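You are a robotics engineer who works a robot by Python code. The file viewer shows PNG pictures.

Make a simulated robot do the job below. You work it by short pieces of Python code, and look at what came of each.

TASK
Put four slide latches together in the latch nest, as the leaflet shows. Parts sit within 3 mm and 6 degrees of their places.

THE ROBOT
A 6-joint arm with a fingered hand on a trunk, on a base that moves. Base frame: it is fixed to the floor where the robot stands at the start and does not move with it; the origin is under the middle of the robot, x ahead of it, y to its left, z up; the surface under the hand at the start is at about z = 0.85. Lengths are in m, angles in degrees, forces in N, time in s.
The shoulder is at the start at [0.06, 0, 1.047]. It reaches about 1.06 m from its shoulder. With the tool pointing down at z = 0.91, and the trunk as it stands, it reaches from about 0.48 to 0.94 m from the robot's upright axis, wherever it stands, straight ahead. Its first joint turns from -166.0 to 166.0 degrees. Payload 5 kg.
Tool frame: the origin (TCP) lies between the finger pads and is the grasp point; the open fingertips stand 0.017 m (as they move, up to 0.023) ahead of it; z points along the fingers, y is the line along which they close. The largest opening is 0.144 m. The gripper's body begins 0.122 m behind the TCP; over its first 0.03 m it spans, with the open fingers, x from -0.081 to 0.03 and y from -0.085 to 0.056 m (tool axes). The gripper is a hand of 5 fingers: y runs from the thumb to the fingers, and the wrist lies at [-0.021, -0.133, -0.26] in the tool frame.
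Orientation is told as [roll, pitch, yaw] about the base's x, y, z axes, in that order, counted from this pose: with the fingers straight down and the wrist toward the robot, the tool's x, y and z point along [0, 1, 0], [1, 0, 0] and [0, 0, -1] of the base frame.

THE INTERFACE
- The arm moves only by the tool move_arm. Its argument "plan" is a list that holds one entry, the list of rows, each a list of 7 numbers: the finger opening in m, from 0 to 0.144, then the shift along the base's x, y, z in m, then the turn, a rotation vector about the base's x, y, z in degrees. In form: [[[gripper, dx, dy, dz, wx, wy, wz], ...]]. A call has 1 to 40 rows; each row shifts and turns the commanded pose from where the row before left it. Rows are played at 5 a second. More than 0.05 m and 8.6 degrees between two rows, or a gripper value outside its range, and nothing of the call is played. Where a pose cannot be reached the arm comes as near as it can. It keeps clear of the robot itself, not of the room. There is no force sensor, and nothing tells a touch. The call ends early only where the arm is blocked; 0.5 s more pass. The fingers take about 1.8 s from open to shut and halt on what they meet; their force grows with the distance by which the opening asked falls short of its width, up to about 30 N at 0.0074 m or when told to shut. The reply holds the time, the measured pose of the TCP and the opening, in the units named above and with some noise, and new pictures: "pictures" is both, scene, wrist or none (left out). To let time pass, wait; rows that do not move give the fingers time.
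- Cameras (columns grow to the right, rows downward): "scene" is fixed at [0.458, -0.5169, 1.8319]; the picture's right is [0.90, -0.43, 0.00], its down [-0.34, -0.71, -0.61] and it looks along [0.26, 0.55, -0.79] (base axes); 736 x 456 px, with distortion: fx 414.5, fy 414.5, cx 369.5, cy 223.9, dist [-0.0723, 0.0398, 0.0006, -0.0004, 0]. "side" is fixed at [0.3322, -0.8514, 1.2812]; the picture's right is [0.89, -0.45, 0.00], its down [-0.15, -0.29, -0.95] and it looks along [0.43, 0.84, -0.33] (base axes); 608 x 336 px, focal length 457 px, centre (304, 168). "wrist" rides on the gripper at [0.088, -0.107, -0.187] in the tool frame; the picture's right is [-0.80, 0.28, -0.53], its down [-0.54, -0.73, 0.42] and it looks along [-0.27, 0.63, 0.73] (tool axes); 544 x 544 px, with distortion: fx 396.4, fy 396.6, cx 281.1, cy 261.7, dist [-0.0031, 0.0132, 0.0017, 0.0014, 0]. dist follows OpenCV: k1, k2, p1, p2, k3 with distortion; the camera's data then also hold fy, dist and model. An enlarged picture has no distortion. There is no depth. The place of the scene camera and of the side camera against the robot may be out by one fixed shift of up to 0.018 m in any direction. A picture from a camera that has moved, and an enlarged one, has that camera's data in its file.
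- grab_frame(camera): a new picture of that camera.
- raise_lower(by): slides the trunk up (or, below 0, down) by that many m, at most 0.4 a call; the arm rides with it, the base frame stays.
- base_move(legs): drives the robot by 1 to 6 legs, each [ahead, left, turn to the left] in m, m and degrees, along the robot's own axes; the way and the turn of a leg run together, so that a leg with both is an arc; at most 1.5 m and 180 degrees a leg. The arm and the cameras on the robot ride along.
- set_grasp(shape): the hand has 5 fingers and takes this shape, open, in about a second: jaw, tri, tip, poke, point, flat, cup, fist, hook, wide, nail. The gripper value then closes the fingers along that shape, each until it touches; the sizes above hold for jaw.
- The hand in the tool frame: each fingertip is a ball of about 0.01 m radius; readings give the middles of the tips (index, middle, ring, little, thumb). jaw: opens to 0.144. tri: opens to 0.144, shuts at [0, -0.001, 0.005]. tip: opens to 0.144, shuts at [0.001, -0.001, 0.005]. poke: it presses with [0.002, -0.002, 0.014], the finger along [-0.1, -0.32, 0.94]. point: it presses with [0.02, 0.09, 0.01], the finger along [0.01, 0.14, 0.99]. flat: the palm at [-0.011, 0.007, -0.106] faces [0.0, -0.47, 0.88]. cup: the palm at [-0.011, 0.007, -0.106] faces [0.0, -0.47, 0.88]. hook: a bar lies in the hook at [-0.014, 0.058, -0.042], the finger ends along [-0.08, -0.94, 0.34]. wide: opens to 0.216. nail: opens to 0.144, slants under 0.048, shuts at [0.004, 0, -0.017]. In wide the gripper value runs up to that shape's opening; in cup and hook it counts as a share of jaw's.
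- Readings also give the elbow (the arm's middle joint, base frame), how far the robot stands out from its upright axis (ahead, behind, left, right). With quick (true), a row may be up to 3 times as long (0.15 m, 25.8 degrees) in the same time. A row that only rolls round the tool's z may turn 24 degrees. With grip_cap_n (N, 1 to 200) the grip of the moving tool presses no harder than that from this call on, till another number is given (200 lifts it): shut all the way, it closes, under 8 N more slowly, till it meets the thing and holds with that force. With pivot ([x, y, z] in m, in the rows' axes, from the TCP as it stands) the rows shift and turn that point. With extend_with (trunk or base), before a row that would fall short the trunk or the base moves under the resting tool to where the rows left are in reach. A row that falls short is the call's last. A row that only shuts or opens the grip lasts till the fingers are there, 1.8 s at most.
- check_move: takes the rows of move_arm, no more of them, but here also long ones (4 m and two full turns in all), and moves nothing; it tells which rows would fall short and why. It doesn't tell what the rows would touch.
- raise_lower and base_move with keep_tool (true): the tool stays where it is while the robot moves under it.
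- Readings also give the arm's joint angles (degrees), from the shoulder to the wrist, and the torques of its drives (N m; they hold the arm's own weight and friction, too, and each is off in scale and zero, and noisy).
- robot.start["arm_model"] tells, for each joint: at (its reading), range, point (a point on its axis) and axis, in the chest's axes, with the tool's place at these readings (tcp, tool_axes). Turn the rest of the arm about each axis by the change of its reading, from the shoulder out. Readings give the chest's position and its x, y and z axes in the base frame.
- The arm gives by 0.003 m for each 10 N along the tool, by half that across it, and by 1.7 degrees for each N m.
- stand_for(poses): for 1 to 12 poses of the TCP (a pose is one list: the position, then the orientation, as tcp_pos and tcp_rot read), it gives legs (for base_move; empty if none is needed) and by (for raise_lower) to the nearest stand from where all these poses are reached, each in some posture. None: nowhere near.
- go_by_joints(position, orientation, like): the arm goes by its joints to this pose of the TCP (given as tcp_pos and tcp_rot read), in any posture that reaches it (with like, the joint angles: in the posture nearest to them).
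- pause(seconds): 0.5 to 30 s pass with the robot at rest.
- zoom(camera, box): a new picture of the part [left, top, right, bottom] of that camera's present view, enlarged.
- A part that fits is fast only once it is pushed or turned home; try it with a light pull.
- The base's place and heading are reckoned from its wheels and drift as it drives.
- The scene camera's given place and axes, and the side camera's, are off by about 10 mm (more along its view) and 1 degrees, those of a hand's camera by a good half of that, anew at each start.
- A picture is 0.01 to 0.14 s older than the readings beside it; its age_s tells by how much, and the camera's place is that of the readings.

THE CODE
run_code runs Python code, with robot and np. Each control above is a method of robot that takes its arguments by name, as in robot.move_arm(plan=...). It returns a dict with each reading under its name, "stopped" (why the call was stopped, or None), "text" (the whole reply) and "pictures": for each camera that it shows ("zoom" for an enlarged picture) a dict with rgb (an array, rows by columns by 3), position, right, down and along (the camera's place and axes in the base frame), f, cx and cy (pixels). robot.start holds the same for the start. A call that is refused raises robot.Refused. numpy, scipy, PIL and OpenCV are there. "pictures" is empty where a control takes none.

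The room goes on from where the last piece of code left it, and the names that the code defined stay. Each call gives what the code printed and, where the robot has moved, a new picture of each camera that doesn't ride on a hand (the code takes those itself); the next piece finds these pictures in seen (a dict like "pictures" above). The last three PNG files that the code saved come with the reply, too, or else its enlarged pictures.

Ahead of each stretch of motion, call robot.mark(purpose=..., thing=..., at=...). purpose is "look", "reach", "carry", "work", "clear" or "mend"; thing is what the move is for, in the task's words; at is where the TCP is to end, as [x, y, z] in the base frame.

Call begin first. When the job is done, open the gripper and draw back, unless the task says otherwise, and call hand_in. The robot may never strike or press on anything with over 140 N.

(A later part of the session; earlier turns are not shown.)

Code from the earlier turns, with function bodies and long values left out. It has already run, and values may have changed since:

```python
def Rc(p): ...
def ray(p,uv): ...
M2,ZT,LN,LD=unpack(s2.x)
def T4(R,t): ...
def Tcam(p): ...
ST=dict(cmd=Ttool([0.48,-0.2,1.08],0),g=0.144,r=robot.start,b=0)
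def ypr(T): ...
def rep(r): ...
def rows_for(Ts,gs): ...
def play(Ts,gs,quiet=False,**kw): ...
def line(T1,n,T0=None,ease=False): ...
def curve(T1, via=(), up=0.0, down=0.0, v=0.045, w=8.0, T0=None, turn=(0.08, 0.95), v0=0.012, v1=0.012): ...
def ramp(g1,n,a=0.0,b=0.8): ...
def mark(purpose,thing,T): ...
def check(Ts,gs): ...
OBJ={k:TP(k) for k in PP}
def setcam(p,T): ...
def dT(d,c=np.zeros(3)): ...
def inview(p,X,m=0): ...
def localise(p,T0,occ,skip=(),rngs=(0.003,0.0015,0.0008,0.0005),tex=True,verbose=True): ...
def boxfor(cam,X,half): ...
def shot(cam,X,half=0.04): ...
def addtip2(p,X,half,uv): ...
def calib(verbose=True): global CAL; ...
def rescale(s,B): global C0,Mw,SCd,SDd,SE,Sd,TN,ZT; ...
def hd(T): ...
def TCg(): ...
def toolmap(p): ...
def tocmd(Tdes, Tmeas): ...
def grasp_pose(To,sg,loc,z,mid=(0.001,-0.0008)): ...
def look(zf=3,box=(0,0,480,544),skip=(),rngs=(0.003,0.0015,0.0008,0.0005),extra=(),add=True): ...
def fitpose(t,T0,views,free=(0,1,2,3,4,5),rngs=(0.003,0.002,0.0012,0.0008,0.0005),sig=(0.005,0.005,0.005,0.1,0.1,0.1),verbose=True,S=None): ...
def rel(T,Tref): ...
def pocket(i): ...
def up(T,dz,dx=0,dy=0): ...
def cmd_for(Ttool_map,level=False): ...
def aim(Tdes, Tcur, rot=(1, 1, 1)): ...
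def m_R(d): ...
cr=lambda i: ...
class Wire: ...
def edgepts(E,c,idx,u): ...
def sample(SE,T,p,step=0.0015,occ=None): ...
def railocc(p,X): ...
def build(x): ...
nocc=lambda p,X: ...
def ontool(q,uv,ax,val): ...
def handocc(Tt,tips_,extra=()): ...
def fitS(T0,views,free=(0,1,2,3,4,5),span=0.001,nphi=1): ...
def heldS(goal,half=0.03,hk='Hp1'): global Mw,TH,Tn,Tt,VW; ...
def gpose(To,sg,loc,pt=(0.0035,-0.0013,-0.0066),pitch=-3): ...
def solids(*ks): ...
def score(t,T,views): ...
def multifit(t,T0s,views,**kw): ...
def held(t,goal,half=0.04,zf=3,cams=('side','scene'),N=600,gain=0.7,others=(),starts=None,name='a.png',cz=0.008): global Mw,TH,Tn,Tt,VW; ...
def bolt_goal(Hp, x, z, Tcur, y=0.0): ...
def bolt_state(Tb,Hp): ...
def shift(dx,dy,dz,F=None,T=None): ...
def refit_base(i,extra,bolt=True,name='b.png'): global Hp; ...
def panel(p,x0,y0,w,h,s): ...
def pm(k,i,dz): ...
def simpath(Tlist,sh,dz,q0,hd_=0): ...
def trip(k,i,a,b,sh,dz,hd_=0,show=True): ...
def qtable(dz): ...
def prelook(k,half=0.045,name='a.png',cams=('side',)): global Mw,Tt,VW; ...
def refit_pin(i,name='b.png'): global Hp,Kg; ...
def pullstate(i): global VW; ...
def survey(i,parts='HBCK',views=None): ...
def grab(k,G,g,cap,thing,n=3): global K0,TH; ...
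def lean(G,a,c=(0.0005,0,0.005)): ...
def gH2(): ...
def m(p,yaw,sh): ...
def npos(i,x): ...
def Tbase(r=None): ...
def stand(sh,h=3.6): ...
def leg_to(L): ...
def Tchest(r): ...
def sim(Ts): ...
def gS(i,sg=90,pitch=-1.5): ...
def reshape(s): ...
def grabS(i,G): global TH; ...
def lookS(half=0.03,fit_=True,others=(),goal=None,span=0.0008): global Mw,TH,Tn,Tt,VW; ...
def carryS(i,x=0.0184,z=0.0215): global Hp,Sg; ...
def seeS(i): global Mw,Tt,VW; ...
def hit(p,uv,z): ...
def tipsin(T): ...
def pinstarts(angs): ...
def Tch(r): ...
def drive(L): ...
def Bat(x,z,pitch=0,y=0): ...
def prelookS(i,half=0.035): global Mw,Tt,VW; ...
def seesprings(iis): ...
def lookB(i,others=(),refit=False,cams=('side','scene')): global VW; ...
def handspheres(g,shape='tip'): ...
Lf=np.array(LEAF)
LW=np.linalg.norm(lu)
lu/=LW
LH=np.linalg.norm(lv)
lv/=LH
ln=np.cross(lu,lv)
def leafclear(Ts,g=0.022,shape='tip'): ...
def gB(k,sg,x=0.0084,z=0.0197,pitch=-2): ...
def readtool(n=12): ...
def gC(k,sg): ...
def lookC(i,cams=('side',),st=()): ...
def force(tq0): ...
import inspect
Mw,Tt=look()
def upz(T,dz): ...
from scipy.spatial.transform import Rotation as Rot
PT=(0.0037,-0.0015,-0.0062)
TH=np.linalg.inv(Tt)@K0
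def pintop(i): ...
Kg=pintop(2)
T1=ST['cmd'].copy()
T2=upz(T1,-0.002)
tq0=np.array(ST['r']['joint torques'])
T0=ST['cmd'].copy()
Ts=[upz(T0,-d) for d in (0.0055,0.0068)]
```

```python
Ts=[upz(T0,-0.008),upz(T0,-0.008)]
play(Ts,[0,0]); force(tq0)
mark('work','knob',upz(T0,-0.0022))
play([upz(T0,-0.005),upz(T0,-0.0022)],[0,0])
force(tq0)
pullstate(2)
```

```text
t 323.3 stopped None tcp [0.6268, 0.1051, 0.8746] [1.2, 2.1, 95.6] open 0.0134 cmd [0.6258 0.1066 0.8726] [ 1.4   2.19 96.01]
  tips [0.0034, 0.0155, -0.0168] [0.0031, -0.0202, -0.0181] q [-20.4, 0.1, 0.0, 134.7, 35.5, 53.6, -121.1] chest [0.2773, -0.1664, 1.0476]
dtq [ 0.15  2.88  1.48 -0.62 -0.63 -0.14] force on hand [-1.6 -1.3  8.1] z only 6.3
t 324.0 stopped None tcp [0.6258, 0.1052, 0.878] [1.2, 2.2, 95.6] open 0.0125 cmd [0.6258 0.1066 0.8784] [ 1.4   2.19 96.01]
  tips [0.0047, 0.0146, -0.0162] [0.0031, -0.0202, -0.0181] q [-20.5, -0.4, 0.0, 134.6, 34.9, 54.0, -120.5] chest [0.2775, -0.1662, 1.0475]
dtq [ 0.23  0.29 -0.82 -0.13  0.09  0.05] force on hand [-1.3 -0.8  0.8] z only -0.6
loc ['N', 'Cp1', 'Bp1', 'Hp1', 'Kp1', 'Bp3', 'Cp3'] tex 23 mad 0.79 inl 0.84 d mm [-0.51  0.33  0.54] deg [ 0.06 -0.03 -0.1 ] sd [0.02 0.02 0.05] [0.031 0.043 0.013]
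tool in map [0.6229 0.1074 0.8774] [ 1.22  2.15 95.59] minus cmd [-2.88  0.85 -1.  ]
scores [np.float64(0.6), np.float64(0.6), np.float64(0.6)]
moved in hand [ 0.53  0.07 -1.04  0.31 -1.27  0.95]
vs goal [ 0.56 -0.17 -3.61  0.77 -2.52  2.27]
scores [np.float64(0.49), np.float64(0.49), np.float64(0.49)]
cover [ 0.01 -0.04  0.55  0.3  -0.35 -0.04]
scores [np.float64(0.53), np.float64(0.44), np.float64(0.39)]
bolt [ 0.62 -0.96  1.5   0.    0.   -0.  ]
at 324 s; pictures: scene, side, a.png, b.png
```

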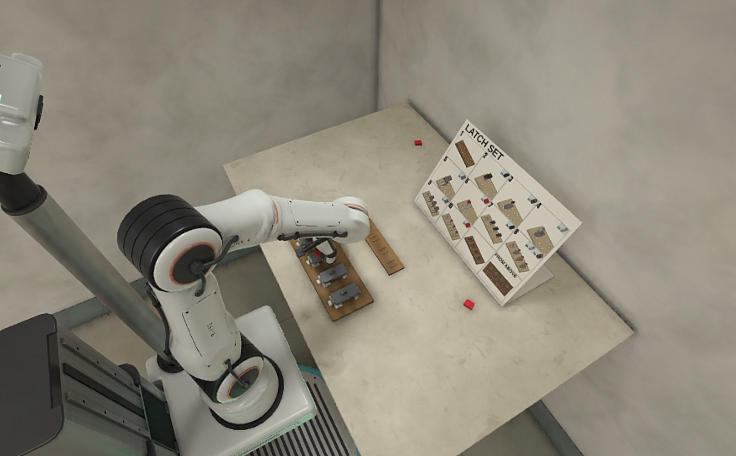

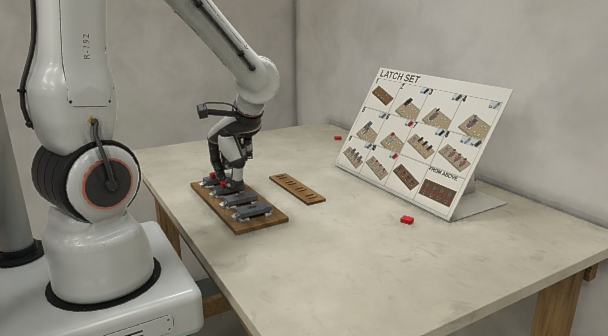

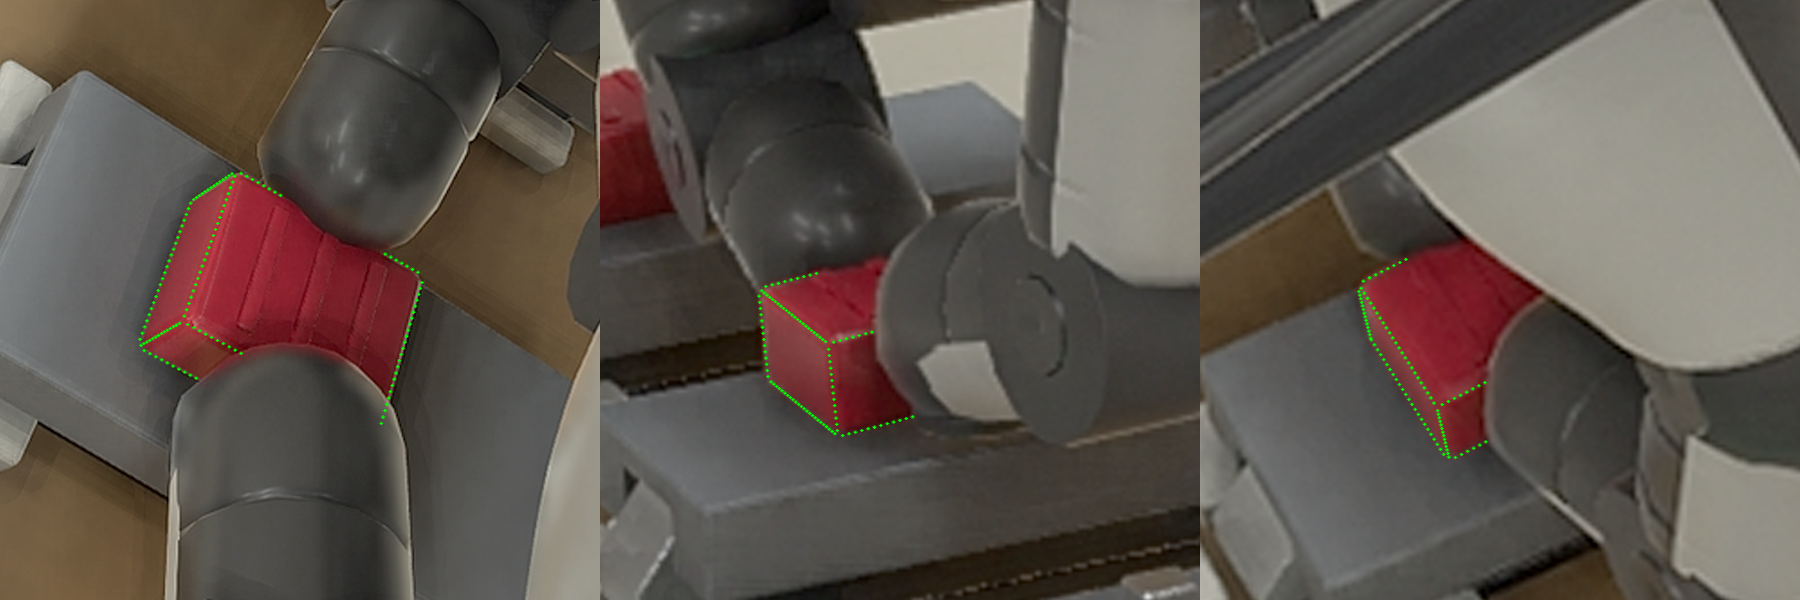

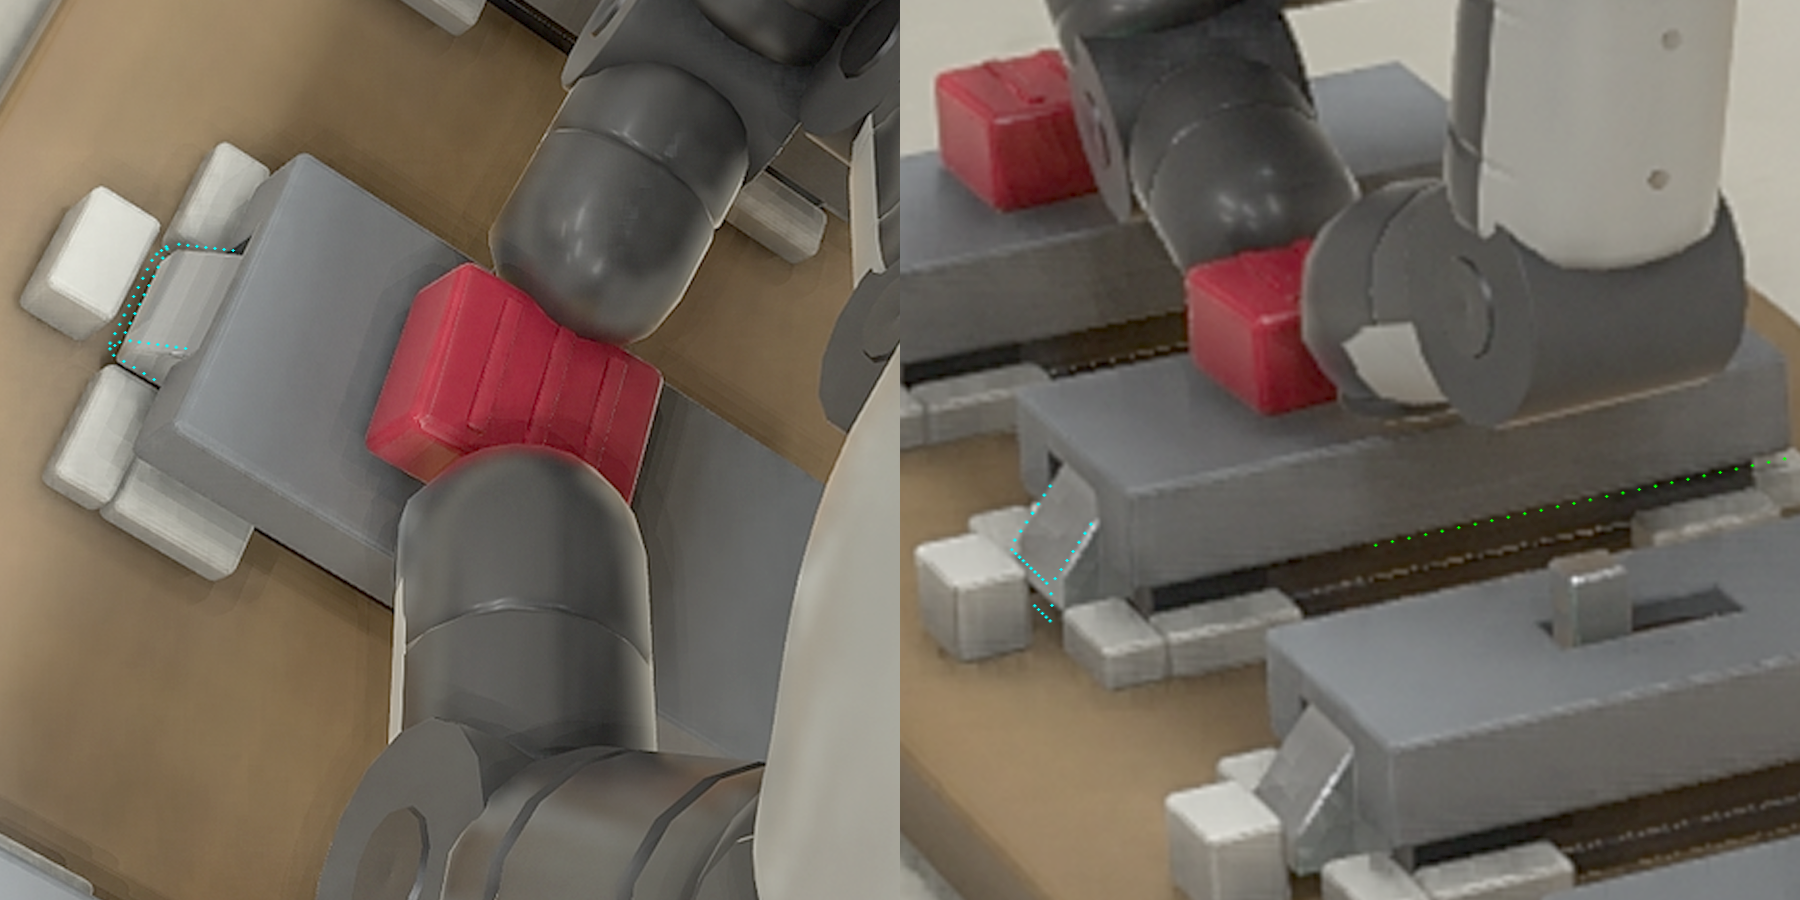

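```python
def avgshot(cam,X,half,n=4):
    ps=[shot(cam,X,half) for _ in range(n)]
    p=dict(ps[0]); p['rgb']=np.mean([q['rgb'].astype(np.float32) for q in ps],axis=0).round().astype(np.uint8)
    return p
Xc=OBJ['Hp2'][:3,3]+[0,0,0.008]
P_up=avgshot('side',Xc,0.05)
print(P_up['rgb'].shape,P_up['f'])
r_=survey(2,parts='HBC')
from PIL import Image
Image.fromarray(P_up['rgb']).resize((1216,672),Image.LANCZOS).save('c.png')
```

```text
(336, 608, 3) 2738.0
Cp2 [ 0.34 -0.53  8.97  0.    0.    0.04] score 0.32
Bp2 [-14.79   0.86   2.86   0.     0.     3.51] score 0.29
Hp2 [ 1.15  1.7   0.1   0.    0.   -0.22] score 0.53
at 324 s; pictures: c.png
```

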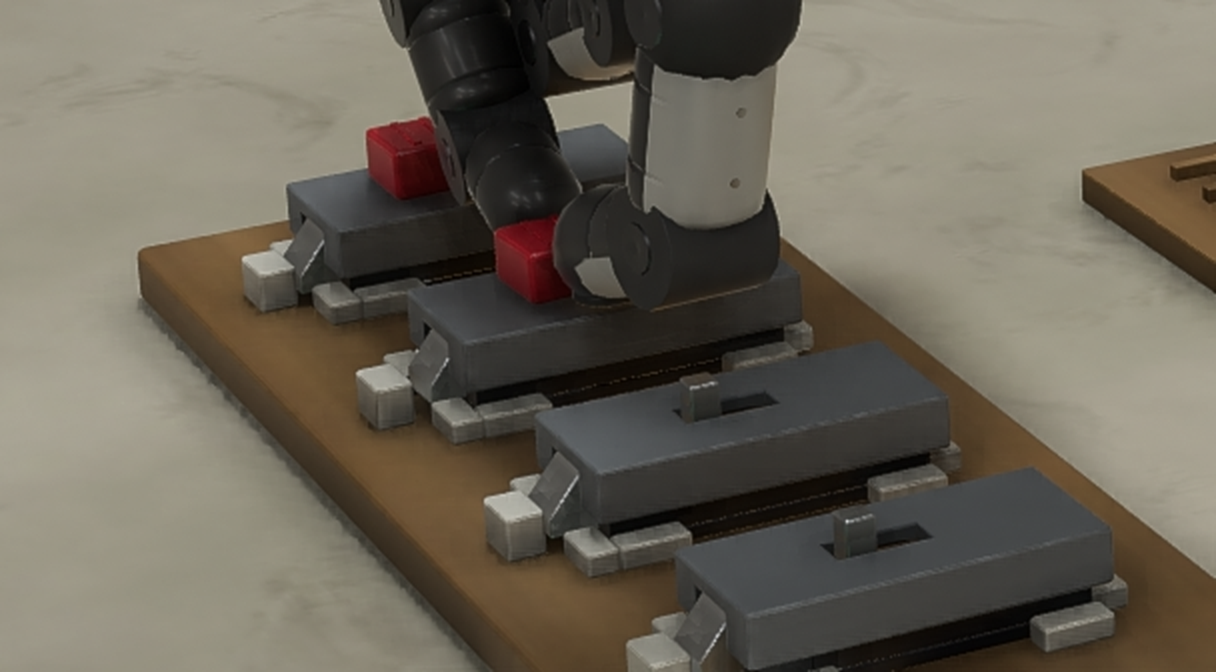

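```python
print([ (k,rel(OBJ[k],pocket(2))) for k in ('Hp2','Cp2','Bp2') if k in OBJ])
mark('work','knob',upz(T0,-0.0056))
play([upz(T0,-0.0056)],[0])
P_dn=avgshot('side',Xc,0.05)
import cv2
def proj(p,X):
    d=np.asarray(X)-np.array(p['position']); z=d@np.array(p['along'])
    return np.array([p['cx']+p['f']*(d@np.array(p['right']))/z,p['cy']+p['f']*(d@np.array(p['down']))/z])
def vshift(Pa,Pb,X,hw=22,hh=5,slope=None):
    # vertical image shift (px, + = up in a) of the patch around X between pictures a and b
    u,v=proj(Pb,X)
    A=cv2.cvtColor(Pa['rgb'],cv2.COLOR_RGB2GRAY).astype(np.float32); B=cv2.cvtColor(Pb['rgb'],cv2.COLOR_RGB2GRAY).astype(np.float32)
    xs,ys=np.meshgrid(np.arange(-hw,hw+1),np.arange(-hh,hh+1))
    mx=(u+xs).astype(np.float32); my=(v+ys+slope*xs).astype(np.float32)
    b=cv2.remap(B,mx,my,cv2.INTER_CUBIC).mean(1); best=[]
    for s in np.arange(-5,5.01,0.1):
        a=cv2.remap(A,mx,(my-s).astype(np.float32),cv2.INTER_CUBIC).mean(1)
        best.append((np.corrcoef(np.diff(a),np.diff(b))[0,1],s))
    c,s=max(best); 
    pxmm=(proj(Pb,X)-proj(Pb,np.asarray(X)+[0,0,0.001]))[1]
    return round(s/pxmm,2),round(c,2)
def lifted(i,Pa,Pb):
    Pk=pocket(i); W=lambda x,y,z:(Pk@np.array([x/1000,y/1000,z/1000,1]))[:3]
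    a,b=proj(Pb,W(-10,-13,0)),proj(Pb,W(10,-13,0)); sl=(b[1]-a[1])/(b[0]-a[0])
    print('housing foot',vshift(Pa,Pb,W(-6,-13,1),hw=20,hh=6,slope=sl),'cover skirt front',vshift(Pa,Pb,W(-24,-16,8.3),hw=14,hh=5,slope=sl),'mid',vshift(Pa,Pb,W(-4,-16,8.3),hw=18,hh=5,slope=sl),'rear',vshift(Pa,Pb,W(24,-16,8.3),hw=14,hh=4,slope=sl))
    u,v=proj(Pb,W(0,-13,10)).astype(int)
    ims=[np.clip(255*(P['rgb'][max(v-55,0):v+45,max(u-120,0):u+120]/255.)**0.55,0,255).astype(np.uint8) for P in (Pa,Pb)]
    Image.fromarray(np.vstack(ims)).resize((1200,1000),Image.BICUBIC).save('c.png')
lifted(2,P_up,P_dn)
```

```text
[('Hp2', array([ 1.15,  1.7 ,  0.1 ,  0.  ,  0.  , -0.22])), ('Cp2', array([ 0.34, -0.53,  8.97,  0.  ,  0.  ,  0.04])), ('Bp2', array([-14.79,   0.86,   2.86,   0.  ,   0.  ,   3.51]))]
t 324.5 stopped None tcp [0.6256, 0.1047, 0.8763] [1.2, 2.2, 95.6] open 0.0127 cmd [0.6258 0.1066 0.875 ] [ 1.4   2.19 96.01]
  tips [0.0047, 0.0146, -0.0162] [0.0031, -0.0202, -0.0181] q [-20.5, -0.1, 0.0, 134.6, 35.2, 53.7, -120.8] chest [0.2775, -0.1663, 1.0477]
housing foot (np.float64(0.08), np.float64(0.96)) cover skirt front (np.float64(0.21), np.float64(0.82)) mid (np.float64(0.55), np.float64(0.99)) rear (np.float64(0.55), np.float64(0.83))
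at 324 s; pictures: scene, side, c.png
```

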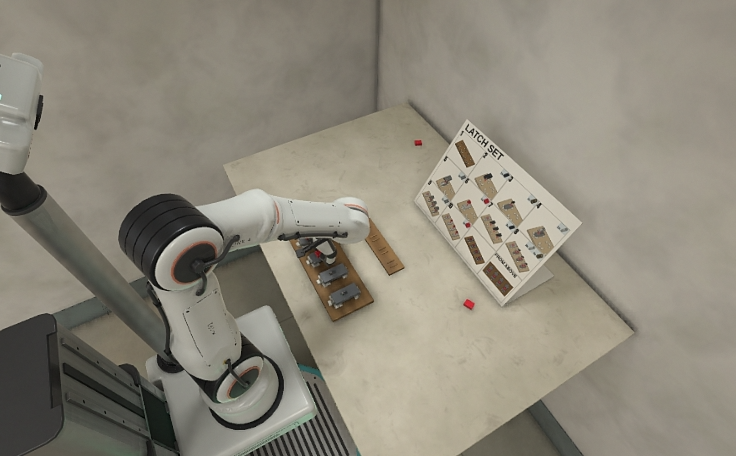

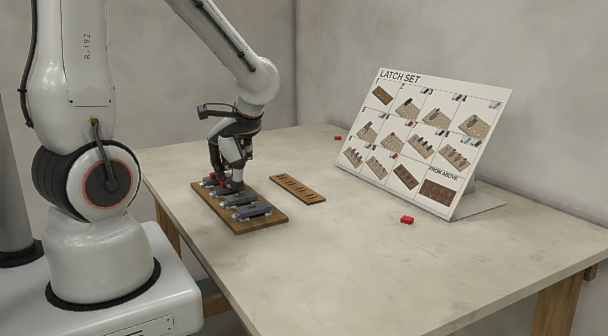

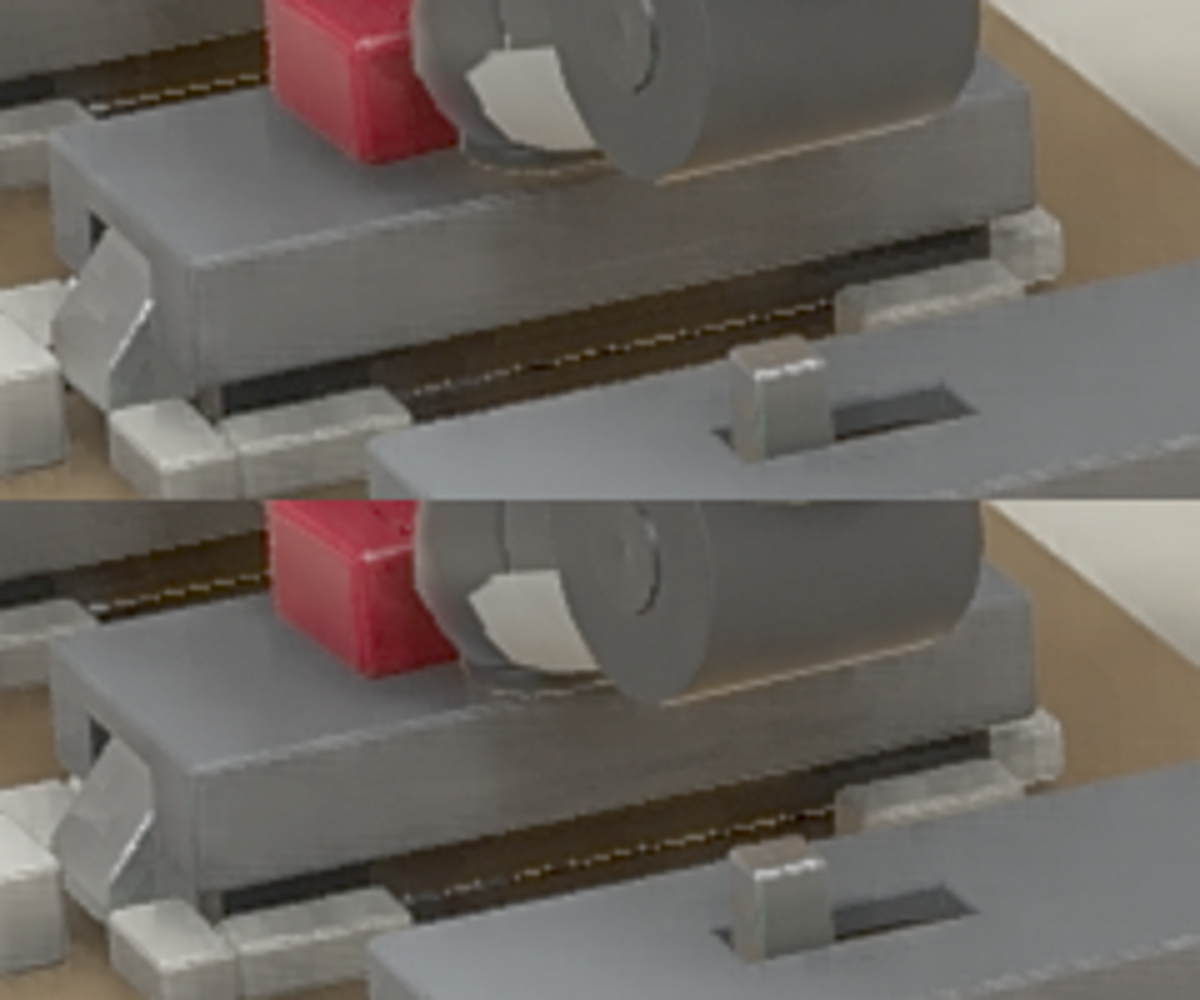

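```python
def profile(P,i,x,hw=18,zs=np.arange(-1.5,11,0.1),y=-13):
    Pk=pocket(i); A=cv2.cvtColor(P['rgb'],cv2.COLOR_RGB2GRAY).astype(np.float32)
    out=[]
    for z in zs:
        uv=np.array([proj(P,(Pk@np.array([xx/1000,y/1000,z/1000,1]))[:3]) for xx in np.linspace(x-8,x+8,50)],np.float32)
        out.append(cv2.remap(A,uv[None,:,0].copy(),uv[None,:,1].copy(),cv2.INTER_CUBIC).mean())
    return zs,np.array(out)
def footline(i,Pa,Pb):
    for x in (-8,8):
        o=[]
        for P in (Pa,Pb):
            zs,pr=profile(P,i,x); m_=(zs>-0.3)&(zs<4.5); k=np.argmax(np.where(m_,pr,-1))
            d=np.gradient(pr); k2=np.argmax(np.where((zs>4.5)&(zs<10.5),d,-99))
            o.append((round(zs[k],2),round(zs[k2],2)))
        print('x',x,'(housing foot line, cover skirt) pulled',o[0],'down',o[1])
footline(2,P_up,P_dn)
```

```text
x -8 (housing foot line, cover skirt) pulled (np.float64(0.7), np.float64(7.9)) down (np.float64(0.6), np.float64(7.4))
x 8 (housing foot line, cover skirt) pulled (np.float64(-0.3), np.float64(7.9)) down (np.float64(-0.3), np.float64(7.4))
at 324 s; pictures: none, as the robot has not moved
```

```python
def strip(P,i,y=-13,xs=np.arange(-36,36,0.08),zs=np.arange(14,-4,-0.04)):
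    Pk=pocket(i); X,Z=np.meshgrid(xs,zs)
    W=(Pk[:3,:3]@np.stack([X.ravel(),np.full(X.size,y),Z.ravel()])/1000).T+Pk[:3,3]
    d=W-np.array(P['position']); z=d@np.array(P['along'])
    u=(P['cx']+P['f']*(d@np.array(P['right']))/z).reshape(X.shape).astype(np.float32); v=(P['cy']+P['f']*(d@np.array(P['down']))/z).reshape(X.shape).astype(np.float32)
    return cv2.remap(P['rgb'],u,v,cv2.INTER_CUBIC),xs,zs
def showstrips(i,Pa,Pb):
    A,xs,zs=strip(Pa,i); B,_,_=strip(Pb,i)
    im=np.clip(255*(np.hstack([A,B])/255.)**0.5,0,255).astype(np.uint8)
    Image.fromarray(im).save('c.png')
    for x0,x1 in ((-17,-8),(-6,4),(5,14)):
        m_=(xs>x0)&(xs<x1); o=[]
        for S in (A,B):
            pr=S[:,m_].astype(float).mean((1,2)); from scipy.ndimage import gaussian_filter1d as gf
            rid=-gf(pr,6,order=2); k=np.argmax(np.where((zs>-0.5)&(zs<3),rid,-9))
            d=-gf(pr,5,order=1); k2=np.argmax(np.where((zs>5.5)&(zs<10.5),d,-9))
            o.append((round(float(zs[k]),2),round(float(zs[k2]),2)))
        print((x0,x1),'(foot line, skirt) pulled',o[0],'down',o[1])
showstrips(2,P_up,P_dn)
```

```text
(-17, -8) (foot line, skirt) pulled (0.8, 7.96) down (0.76, 7.4)
(-6, 4) (foot line, skirt) pulled (0.8, 7.96) down (0.76, 7.4)
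(5, 14) (foot line, skirt) pulled (0.84, 7.92) down (0.76, 7.4)
at 324 s; pictures: c.png
```

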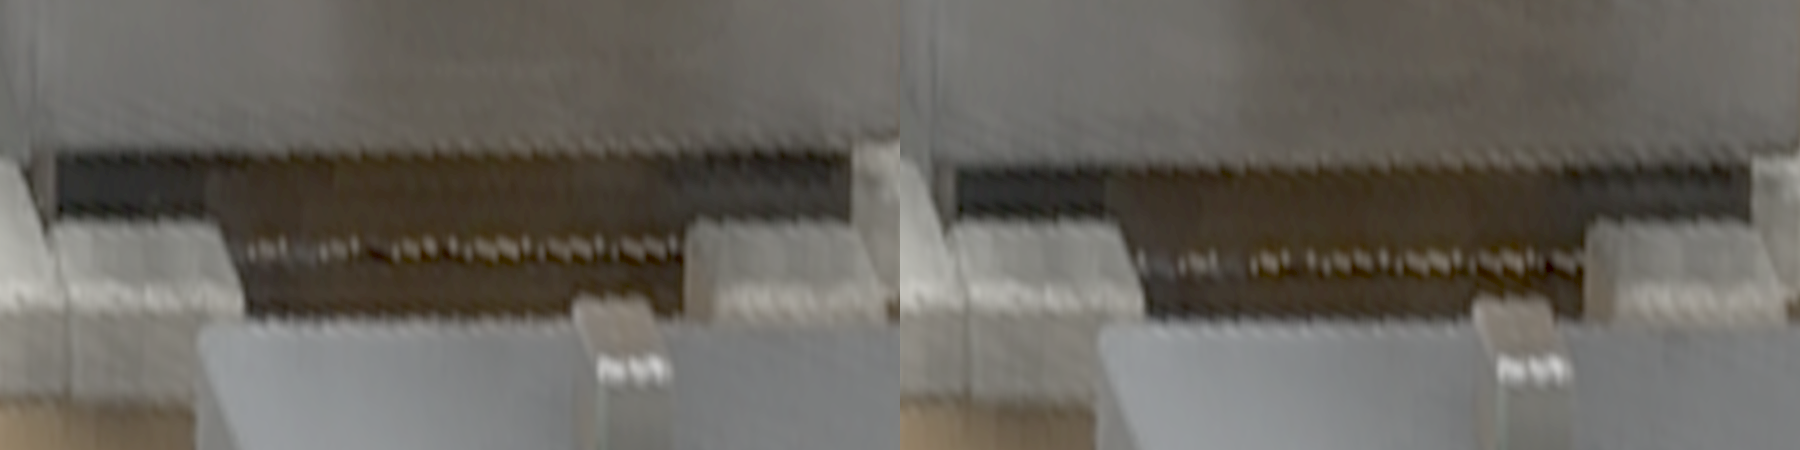

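```python
def P6(i,x,y,z,yaw): return pocket(i)@T4(Rot.from_euler('z',yaw,degrees=True).as_matrix(),np.array([x,y,z])/1000)
OBJ['Hp2']=P6(2,0.35,-0.3,0.1,0.1); OBJ['Cp2']=P6(2,0.42,-0.32,8.41,0.11); OBJ['Bp2']=P6(2,-15.3,-0.3,2.86,0.25)
OBJ['Kp2']=up(Kg,-0.0049)
def showstrips(i,Pa,Pb):
    from scipy.ndimage import gaussian_filter1d as gf
    A,xs,zs=strip(Pa,i); B,_,_=strip(Pb,i)
    Image.fromarray(np.clip(255*(np.hstack([A,B])/255.)**0.5,0,255).astype(np.uint8)).save('c.png')
    for x0,x1 in ((-15,-6),(-6,4),(5,14)):
        m_=(xs>x0)&(xs<x1); o=[]
        for S in (A,B):
            pr=S[:,m_].astype(float).mean((1,2))
            rid=-gf(pr,6,order=2); k=np.argmax(np.where((zs>2.4)&(zs<5.8),rid,-9))
            d=-gf(pr,5,order=1); k2=np.argmax(np.where((zs>6.2)&(zs<11),d,-9))
            o.append((round(float(zs[k]),2),round(float(zs[k2]),2)))
        print((x0,x1),'(seam, skirt) pulled',o[0],'down',o[1])
Tc=ST['cmd'].copy()
Tr=upz(Tc,0.0008)
G=gpose(OBJ['K1'],90,(0,0,0),pt=PT,pitch=0)
Tend=cmd_for(upz(G,0.020))
Tl=[upz(Tr,0.008),upz(Tr,0.022)]
T2=curve(Tend,via=[(0.69,0.04,0.93),(0.83,-0.11,0.915)],up=0.015,down=0.02,T0=Tl[1],v0=0.02,v=0.04)
Ts=Tl+list(T2); gs=[0.028,0.028]+[0.028]*len(T2)
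print(len(Ts),leafclear(Ts,0.03,'nail'))
for T in Ts: print(np.round(T[:3,3],3), np.round(ypr(T),1))
print(leafclear([cmd_for(G)],0.03,'nail'))
```

```text
15 [264. 268. 263. 245. 223. 201. 179. 158. 137. 115.  95.  74.  51.  30.  19.]
[0.626 0.107 0.884] [ 1.4  2.2 96. ]
[0.626 0.107 0.898] [ 1.4  2.2 96. ]
[0.639 0.093 0.912] [ 1.4  2.2 96. ]
[0.663 0.068 0.922] [ 1.3  2.1 92.5]
[0.689 0.04  0.923] [ 1.2  1.9 86.6]
[0.715 0.013 0.924] [ 1.1  1.7 79.9]
[ 0.741 -0.015  0.924] [ 0.9  1.4 72.7]
[ 0.767 -0.043  0.922] [ 0.8  1.2 65.2]
[ 0.794 -0.07   0.917] [ 0.6  0.9 57.6]
[ 0.82  -0.096  0.912] [ 0.4  0.7 50.1]
[ 0.847 -0.123  0.907] [ 0.3  0.5 43. ]
[ 0.874 -0.149  0.901] [ 0.2  0.3 36.5]
[ 0.899 -0.171  0.889] [ 0.1  0.1 31.2]
[ 0.917 -0.187  0.878] [ 0.   0.  28.6]
[ 0.923 -0.192  0.866] [ 0.   0.  28.6]
[9.]
at 324 s; pictures: none, as the robot has not moved
```

```python
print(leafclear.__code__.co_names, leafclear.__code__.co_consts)
C_,R_=handspheres(0.03,'nail')
LC=np.array([(1.108,0.199,1.117),(1.140,-0.220,1.117),(0.991,-0.230,ZT),(0.959,0.188,ZT)])
o=LC[2]; e1=LC[3]-LC[2]; L1=np.linalg.norm(e1); e1/=L1; e2=LC[1]-LC[2]; e2-=e1*(e2@e1); L2=np.linalg.norm(e2); e2/=L2; nn=np.cross(e1,e2); nn*=np.sign(nn[2])
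print(nn,L1,L2)
def ldist(P):
    d=P-o; a=np.clip(d@e1,0,L1); b=np.clip(d@e2,0,L2)
    return np.linalg.norm(d-a[:,None]*e1-b[:,None]*e2,axis=1)
W=C_@G[:3,:3].T+G[:3,3]
dd=ldist(W)-R_
for k in np.argsort(dd)[:12]: print(k,np.round(C_[k],3),R_[k],np.round(W[k],3),round(dd[k]*1000,1))
print(np.round(ST['r']['fingertips'],4))
# overlay on present pictures
ims=[]
for cam in ('side','scene'):
    Xh=Tt[:3,3]+[0.02,0.02,0.06]
    p=shot(cam,Xh,0.11); im=np.clip(255*(p['rgb']/255.)**0.7,0,255).astype(np.uint8); s=2
    im=cv2.resize(im,None,fx=s,fy=s,interpolation=cv2.INTER_CUBIC)
    Wn=C_@Tt[:3,:3].T+Tt[:3,3]
    for k in list(range(0,21,3))+list(range(49,77,3))+[76]:
        uv=proj(p,Wn[k]); z=(Wn[k]-np.array(p['position']))@np.array(p['along'])
        cv2.circle(im,(int(uv[0]*s),int(uv[1]*s)),int(R_[k]*p['f']/z*s),(0,255,0),1,cv2.LINE_AA)
    Image.fromarray(im).save('a.png' if cam=='side' else 'b.png')
```

```text
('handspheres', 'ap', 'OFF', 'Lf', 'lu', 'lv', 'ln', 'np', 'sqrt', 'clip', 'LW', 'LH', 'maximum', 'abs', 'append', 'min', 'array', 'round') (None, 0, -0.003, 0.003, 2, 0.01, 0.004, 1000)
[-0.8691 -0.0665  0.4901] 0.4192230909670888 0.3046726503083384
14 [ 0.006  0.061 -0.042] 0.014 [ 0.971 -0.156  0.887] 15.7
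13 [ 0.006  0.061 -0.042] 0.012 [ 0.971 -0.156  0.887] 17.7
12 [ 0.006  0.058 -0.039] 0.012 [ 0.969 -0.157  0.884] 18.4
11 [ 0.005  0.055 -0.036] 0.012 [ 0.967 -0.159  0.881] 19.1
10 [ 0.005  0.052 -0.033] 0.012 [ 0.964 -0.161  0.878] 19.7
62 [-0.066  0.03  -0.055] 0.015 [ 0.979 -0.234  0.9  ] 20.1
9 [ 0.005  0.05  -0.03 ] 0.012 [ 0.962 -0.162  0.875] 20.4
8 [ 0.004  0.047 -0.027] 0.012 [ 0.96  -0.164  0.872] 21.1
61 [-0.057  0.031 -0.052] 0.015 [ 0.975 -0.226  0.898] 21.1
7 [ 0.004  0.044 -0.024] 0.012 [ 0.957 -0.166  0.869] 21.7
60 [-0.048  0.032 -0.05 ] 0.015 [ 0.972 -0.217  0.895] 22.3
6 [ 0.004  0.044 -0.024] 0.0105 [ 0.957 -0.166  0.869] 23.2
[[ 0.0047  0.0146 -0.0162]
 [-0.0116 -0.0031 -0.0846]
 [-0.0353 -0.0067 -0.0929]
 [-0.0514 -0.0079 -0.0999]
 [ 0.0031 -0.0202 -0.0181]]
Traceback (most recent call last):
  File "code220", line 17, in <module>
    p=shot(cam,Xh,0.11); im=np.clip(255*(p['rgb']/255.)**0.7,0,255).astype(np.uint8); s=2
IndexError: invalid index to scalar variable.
at 324 s; pictures: none, as the robot has not moved
```

```python
import types,dis,gc
def names(code):
    s=set()
    for ins in dis.get_instructions(code):
        if ins.opname in('LOAD_GLOBAL','STORE_GLOBAL'): s.add(ins.argval)
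    for c in code.co_consts:
        if isinstance(c,types.CodeType): s|=names(c)
    return s
mine="proj profile strip lifted vshift footline avgshot pintop upz P6 Rot ldist LC PT o e1 e2 L1 L2 nn C_ R_ W dd k ims Xh Xc P_up P_dn r_ Tl Tr Tc Tend T0 T1 T2 T3 T4_ Tm Tdes q ok via TT T f n TH_a showstrips cv2 Image inspect cam".split()
for n_,f_ in list(globals().items()):
    if isinstance(f_,types.FunctionType) and f_.__code__.co_filename.startswith('code'):
        u=names(f_.__code__)&set(mine)
        if u: print(n_,f_.__code__.co_filename,sorted(u))
print([ (o_.__code__.co_filename,o_.__name__) for o_ in gc.get_objects() if isinstance(o_,types.FunctionType) and o_.__name__ in ('proj','profile','strip','lifted','vshift') and o_.__code__.co_filename.startswith('code')])
dis.dis(shot)
```

```text
save code1 ['Image']
ray code5 ['cv2']
ortho code5 ['cv2', 'proj']
samp code7 ['cv2']
mosaic code7 ['cv2']
pert code8 ['Rot']
gray code9 ['cv2']
planeimg code9 ['proj']
subpix code9 ['cv2']
match_plane code9 ['cv2', 'proj']
res2 code10 ['proj']
crop code11 ['cv2', 'proj']
fk code15 ['cv2']
ik code15 ['cv2']
Ttool code15 ['Rot']
follow code15 ['Rot']
trie code18 ['proj']
Tread code21 ['Rot']
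circ code21 ['cv2', 'proj']
calib code24 ['Rot', 'proj']
TCg code25 ['Rot']
rel code27 ['Rot']
aim code34 ['Rot']
bolt_goal code57 ['Rot']
bolt_state code57 ['Rot']
panel code70 ['k']
Bat code130 ['Rot']
force code174 ['Rot']
vshift code216 ['cv2', 'proj']
lifted code216 ['Image', 'proj', 'vshift']
profile code217 ['cv2', 'proj']
footline code217 ['profile']
strip code218 ['cv2']
showstrips code219 ['Image', 'strip']
P6 code219 ['Rot']
ldist code220 ['L1', 'L2', 'e1', 'e2', 'o']
[('code216', 'proj'), ('code216', 'vshift'), ('code216', 'lifted'), ('code217', 'profile'), ('code218', 'strip')]
 54           RESUME                   0

 55           LOAD_GLOBAL              1 (fixcam + NULL)
              LOAD_GLOBAL              3 (mosaic + NULL)
              LOAD_FAST                0 (cam)
              LOAD_GLOBAL              5 (boxfor + NULL)
              LOAD_FAST                0 (cam)
              LOAD_GLOBAL              6 (np)
              LOAD_ATTR                9 (array + NULL|self)
              LOAD_FAST                1 (X)
              CALL                     1
              LOAD_FAST                2 (half)
              CALL                     3
              CALL                     2
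              LOAD_FAST                0 (cam)
              CALL                     2
              RETURN_VALUE
at 324 s; pictures: none, as the robot has not moved
```

```python
def showcalls(f,target='proj',n=22):
    def walk(code):
        ins=list(dis.get_instructions(code))
        for i,x in enumerate(ins):
            if x.opname=='LOAD_GLOBAL' and x.argval==target:
                print('  ',code.co_name,':',' | '.join(f"{y.opname.replace('LOAD_','L').replace('STORE_','S')} {y.argrepr}" for y in ins[i:i+n]))
        for c in code.co_consts:
            if isinstance(c,types.CodeType): walk(c)
    walk(f.__code__)
users=[(n_,f_) for n_,f_ in list(globals().items()) if isinstance(f_,types.FunctionType) and 'proj' in names(f_.__code__) and n_ not in('vshift','lifted','profile')]
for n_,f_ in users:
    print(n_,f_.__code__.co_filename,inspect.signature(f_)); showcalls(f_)
print('ray'); print(' | '.join(f"{y.opname} {y.argrepr}" for y in dis.get_instructions(ray)))
print(list(P_up.keys())); print(list(seen['scene'].keys())); print(list(Mw.keys()) if isinstance(Mw,dict) else type(Mw))
```

```text
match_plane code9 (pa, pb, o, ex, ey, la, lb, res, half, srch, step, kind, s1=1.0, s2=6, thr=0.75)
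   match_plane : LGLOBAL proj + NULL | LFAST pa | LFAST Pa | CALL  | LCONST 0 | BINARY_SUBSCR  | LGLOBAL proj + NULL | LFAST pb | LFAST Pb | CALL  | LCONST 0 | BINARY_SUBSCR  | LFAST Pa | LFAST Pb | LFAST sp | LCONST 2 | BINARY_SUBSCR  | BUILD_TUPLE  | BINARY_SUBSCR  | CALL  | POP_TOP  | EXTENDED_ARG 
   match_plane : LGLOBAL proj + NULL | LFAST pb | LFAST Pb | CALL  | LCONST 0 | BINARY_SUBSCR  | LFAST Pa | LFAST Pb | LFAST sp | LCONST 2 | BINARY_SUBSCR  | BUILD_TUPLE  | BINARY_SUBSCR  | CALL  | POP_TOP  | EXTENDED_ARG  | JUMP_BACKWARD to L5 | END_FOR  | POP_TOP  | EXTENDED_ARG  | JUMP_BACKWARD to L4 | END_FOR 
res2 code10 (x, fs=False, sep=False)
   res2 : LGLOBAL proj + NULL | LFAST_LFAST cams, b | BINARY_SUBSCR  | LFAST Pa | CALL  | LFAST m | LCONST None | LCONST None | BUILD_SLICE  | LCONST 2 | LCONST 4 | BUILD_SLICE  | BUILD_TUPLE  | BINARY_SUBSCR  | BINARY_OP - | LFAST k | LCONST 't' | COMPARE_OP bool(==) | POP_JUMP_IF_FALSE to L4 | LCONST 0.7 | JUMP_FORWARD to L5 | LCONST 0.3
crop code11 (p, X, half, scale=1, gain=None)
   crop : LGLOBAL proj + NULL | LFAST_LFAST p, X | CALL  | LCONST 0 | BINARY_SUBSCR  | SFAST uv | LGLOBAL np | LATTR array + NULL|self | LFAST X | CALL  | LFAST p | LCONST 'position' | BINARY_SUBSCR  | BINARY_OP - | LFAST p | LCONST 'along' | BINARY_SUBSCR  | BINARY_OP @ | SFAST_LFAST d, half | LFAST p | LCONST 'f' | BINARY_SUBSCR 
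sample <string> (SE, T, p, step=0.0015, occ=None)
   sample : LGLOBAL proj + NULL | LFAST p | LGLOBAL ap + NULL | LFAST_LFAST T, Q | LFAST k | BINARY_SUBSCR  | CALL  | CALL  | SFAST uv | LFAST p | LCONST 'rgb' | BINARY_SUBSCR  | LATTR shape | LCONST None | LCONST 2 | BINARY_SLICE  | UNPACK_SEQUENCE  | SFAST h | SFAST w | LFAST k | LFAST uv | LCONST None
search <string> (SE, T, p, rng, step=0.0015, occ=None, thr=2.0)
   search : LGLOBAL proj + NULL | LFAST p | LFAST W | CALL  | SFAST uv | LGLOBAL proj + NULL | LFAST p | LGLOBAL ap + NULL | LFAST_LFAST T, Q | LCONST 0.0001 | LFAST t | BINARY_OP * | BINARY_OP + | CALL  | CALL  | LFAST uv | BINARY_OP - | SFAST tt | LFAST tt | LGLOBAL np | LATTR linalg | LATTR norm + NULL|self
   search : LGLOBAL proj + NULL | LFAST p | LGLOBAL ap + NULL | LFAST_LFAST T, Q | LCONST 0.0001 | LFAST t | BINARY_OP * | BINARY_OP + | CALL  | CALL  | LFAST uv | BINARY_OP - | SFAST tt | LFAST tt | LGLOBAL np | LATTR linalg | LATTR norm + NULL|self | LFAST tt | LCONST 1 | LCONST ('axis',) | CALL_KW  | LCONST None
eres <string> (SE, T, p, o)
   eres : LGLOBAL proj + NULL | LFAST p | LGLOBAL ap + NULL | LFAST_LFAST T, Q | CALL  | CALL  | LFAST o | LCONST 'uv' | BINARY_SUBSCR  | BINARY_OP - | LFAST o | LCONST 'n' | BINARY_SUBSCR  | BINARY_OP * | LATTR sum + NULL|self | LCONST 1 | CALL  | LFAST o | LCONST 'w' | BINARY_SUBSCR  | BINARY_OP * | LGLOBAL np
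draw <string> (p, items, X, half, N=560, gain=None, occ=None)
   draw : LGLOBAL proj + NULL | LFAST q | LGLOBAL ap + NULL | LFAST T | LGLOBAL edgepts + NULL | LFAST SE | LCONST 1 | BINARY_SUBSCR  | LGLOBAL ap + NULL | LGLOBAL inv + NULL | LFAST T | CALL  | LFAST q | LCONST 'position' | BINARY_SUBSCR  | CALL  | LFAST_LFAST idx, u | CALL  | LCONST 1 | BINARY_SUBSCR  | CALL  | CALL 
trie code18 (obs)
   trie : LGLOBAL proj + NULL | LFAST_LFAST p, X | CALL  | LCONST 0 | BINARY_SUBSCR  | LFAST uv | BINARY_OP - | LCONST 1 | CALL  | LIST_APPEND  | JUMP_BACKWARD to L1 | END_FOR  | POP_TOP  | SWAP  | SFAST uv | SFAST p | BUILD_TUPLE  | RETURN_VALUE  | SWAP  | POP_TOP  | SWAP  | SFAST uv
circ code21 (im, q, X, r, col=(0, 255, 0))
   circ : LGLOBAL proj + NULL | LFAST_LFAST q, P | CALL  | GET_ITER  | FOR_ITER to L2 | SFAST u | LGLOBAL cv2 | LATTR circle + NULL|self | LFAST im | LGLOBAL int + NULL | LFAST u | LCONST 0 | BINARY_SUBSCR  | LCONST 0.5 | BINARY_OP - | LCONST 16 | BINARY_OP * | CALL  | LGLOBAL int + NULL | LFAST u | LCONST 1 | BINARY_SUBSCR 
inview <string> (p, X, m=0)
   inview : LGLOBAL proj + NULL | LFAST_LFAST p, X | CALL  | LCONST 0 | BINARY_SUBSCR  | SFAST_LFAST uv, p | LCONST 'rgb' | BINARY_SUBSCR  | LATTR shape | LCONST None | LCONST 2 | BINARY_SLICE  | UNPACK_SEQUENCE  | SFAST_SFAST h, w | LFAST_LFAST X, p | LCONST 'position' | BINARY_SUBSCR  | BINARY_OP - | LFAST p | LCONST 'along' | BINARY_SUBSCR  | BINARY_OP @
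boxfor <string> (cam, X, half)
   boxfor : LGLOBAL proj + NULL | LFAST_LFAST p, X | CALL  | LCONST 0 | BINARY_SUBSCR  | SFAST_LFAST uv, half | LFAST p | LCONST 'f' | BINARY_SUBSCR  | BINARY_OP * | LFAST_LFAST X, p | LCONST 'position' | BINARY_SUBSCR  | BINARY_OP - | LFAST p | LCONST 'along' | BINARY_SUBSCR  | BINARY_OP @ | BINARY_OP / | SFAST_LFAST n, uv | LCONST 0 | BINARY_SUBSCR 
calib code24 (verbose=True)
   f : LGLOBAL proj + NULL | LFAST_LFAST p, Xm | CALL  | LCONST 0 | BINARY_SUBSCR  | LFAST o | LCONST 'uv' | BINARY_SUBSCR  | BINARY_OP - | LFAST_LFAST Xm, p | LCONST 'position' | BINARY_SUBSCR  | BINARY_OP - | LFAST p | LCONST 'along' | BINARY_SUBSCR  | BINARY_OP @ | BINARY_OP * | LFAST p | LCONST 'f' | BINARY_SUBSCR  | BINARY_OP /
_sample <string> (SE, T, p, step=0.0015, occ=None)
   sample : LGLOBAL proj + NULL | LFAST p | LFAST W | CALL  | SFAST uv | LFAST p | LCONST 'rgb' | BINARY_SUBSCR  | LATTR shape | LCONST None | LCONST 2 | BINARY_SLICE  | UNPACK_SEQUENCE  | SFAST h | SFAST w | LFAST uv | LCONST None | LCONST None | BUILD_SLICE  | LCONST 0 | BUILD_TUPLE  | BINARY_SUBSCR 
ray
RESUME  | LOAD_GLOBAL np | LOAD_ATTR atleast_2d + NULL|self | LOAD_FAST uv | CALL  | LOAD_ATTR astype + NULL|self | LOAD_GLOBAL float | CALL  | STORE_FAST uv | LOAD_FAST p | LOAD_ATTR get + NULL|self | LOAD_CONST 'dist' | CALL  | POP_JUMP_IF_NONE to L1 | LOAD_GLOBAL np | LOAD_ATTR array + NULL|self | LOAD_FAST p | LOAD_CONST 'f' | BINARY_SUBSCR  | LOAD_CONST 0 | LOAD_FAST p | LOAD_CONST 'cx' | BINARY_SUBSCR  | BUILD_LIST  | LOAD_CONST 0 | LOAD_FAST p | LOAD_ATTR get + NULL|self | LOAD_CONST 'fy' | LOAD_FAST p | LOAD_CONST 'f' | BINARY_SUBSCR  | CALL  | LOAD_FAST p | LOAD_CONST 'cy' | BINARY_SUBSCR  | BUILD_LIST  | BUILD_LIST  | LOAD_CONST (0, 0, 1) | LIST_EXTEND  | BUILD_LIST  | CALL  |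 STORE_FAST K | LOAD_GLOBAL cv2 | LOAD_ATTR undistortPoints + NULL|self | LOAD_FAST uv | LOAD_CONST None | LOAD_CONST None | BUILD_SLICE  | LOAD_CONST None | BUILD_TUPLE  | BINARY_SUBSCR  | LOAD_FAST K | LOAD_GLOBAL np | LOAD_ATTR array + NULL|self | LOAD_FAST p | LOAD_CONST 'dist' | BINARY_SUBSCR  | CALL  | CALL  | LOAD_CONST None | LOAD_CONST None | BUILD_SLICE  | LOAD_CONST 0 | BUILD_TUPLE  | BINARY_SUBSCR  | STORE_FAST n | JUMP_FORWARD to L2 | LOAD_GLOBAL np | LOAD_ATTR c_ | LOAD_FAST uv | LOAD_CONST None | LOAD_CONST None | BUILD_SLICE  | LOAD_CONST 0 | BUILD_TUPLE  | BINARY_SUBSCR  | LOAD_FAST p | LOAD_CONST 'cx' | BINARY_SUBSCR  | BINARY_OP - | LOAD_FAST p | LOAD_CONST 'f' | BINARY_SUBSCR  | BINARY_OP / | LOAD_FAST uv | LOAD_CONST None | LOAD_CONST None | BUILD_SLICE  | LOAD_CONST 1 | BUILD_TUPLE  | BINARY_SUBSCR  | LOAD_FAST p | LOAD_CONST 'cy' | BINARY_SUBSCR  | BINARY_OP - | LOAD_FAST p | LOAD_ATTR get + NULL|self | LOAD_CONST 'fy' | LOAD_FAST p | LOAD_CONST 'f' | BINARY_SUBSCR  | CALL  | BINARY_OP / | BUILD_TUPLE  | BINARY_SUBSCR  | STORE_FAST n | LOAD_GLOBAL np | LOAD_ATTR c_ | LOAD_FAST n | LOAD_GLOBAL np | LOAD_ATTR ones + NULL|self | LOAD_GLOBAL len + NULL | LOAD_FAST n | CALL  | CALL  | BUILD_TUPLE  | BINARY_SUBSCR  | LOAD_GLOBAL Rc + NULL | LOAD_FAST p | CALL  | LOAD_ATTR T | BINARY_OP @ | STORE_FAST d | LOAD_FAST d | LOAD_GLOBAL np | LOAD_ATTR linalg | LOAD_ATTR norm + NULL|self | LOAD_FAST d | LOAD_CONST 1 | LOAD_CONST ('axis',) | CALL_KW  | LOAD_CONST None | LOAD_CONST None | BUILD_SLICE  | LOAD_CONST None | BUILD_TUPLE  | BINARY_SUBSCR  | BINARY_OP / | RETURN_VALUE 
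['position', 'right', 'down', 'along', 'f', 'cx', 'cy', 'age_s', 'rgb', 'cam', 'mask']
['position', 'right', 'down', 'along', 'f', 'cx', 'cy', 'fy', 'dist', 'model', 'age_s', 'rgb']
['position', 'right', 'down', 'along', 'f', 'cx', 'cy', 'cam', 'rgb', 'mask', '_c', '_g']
at 324 s; pictures: none, as the robot has not moved
```

```python
def proj(p,X):
    X=np.atleast_2d(np.asarray(X,float))
    c=(X-np.asarray(p['position']))@Rc(p)
    x=c[:,0]/c[:,2]; y=c[:,1]/c[:,2]
    if p.get('dist') is not None:
        k1,k2,p1,p2,k3=p['dist']; r2=x*x+y*y; rad=1+k1*r2+k2*r2**2+k3*r2**3
        x,y=x*rad+2*p1*x*y+p2*(r2+2*x*x), y*rad+p1*(r2+2*y*y)+2*p2*x*y
    return np.c_[p['cx']+p['f']*x, p['cy']+p.get('fy',p['f'])*y]
del vshift,lifted,profile,footline
for p_ in (seen['scene'],seen['side'],Mw):
    uv_=np.array([[100.,80],[400,300]]); X_=np.asarray(p_['position'])+ray(p_,uv_)*0.7
    print(np.abs(proj(p_,X_)-uv_).max())
Mw,Tt=look(add=False)
for cam in ('side','scene'):
    Xh=Tt[:3,3]+[0.02,0.02,0.06]
    p_=shot(cam,Xh,0.11); im=np.clip(255*(p_['rgb']/255.)**0.7,0,255).astype(np.uint8); s_=1000/im.shape[1]
    im=cv2.resize(im,None,fx=s_,fy=s_,interpolation=cv2.INTER_CUBIC)
    Wn=handspheres(0.013,'nail')[0]@Tt[:3,:3].T+Tt[:3,3]
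    for k_ in list(range(0,21,3))+[14]+list(range(49,77,3))+[62,76]:
        uv_=proj(p_,Wn[k_])[0]; z_=(Wn[k_]-np.array(p_['position']))@np.array(p_['along'])
        cv2.circle(im,(int(uv_[0]*s_),int(uv_[1]*s_)),int(R_[k_]*p_['f']/z_*s_),(0,255,0),1,cv2.LINE_AA)
    Image.fromarray(im).save('a.png' if cam=='side' else 'b.png')
print(Lf,lu,lv,ln,LW,LH)
```

```text
2.175935378545546e-07
8.526512829121202e-14
1.1368683772161603e-13
loc ['N', 'Cp1', 'Bp1', 'Hp1', 'Kp1', 'Bp3', 'Cp3', 'Cp2', 'Bp2', 'Hp2', 'Kp2'] tex 31 mad 0.82 inl 0.83 d mm [-0.29 -0.37  0.25] deg [ 0.02  0.11 -0.12] sd [0.02 0.02 0.05] [0.03  0.041 0.013]
tool in map [0.623  0.1076 0.8755] [ 1.28  2.17 95.6 ] minus cmd [-2.82  1.    0.5 ]
[[ 1.1084  0.1989  1.1173]
 [ 1.1399 -0.2197  1.1172]
 [ 0.9908 -0.2298  0.8581]
 [ 0.9589  0.188   0.8575]] [ 0.0751 -0.9972 -0.0002] [-0.4982 -0.0373 -0.8663] [ 0.8638  0.0651 -0.4996] 0.41976564645057046 0.2999665873097758
at 324 s; pictures: a.png, b.png
```

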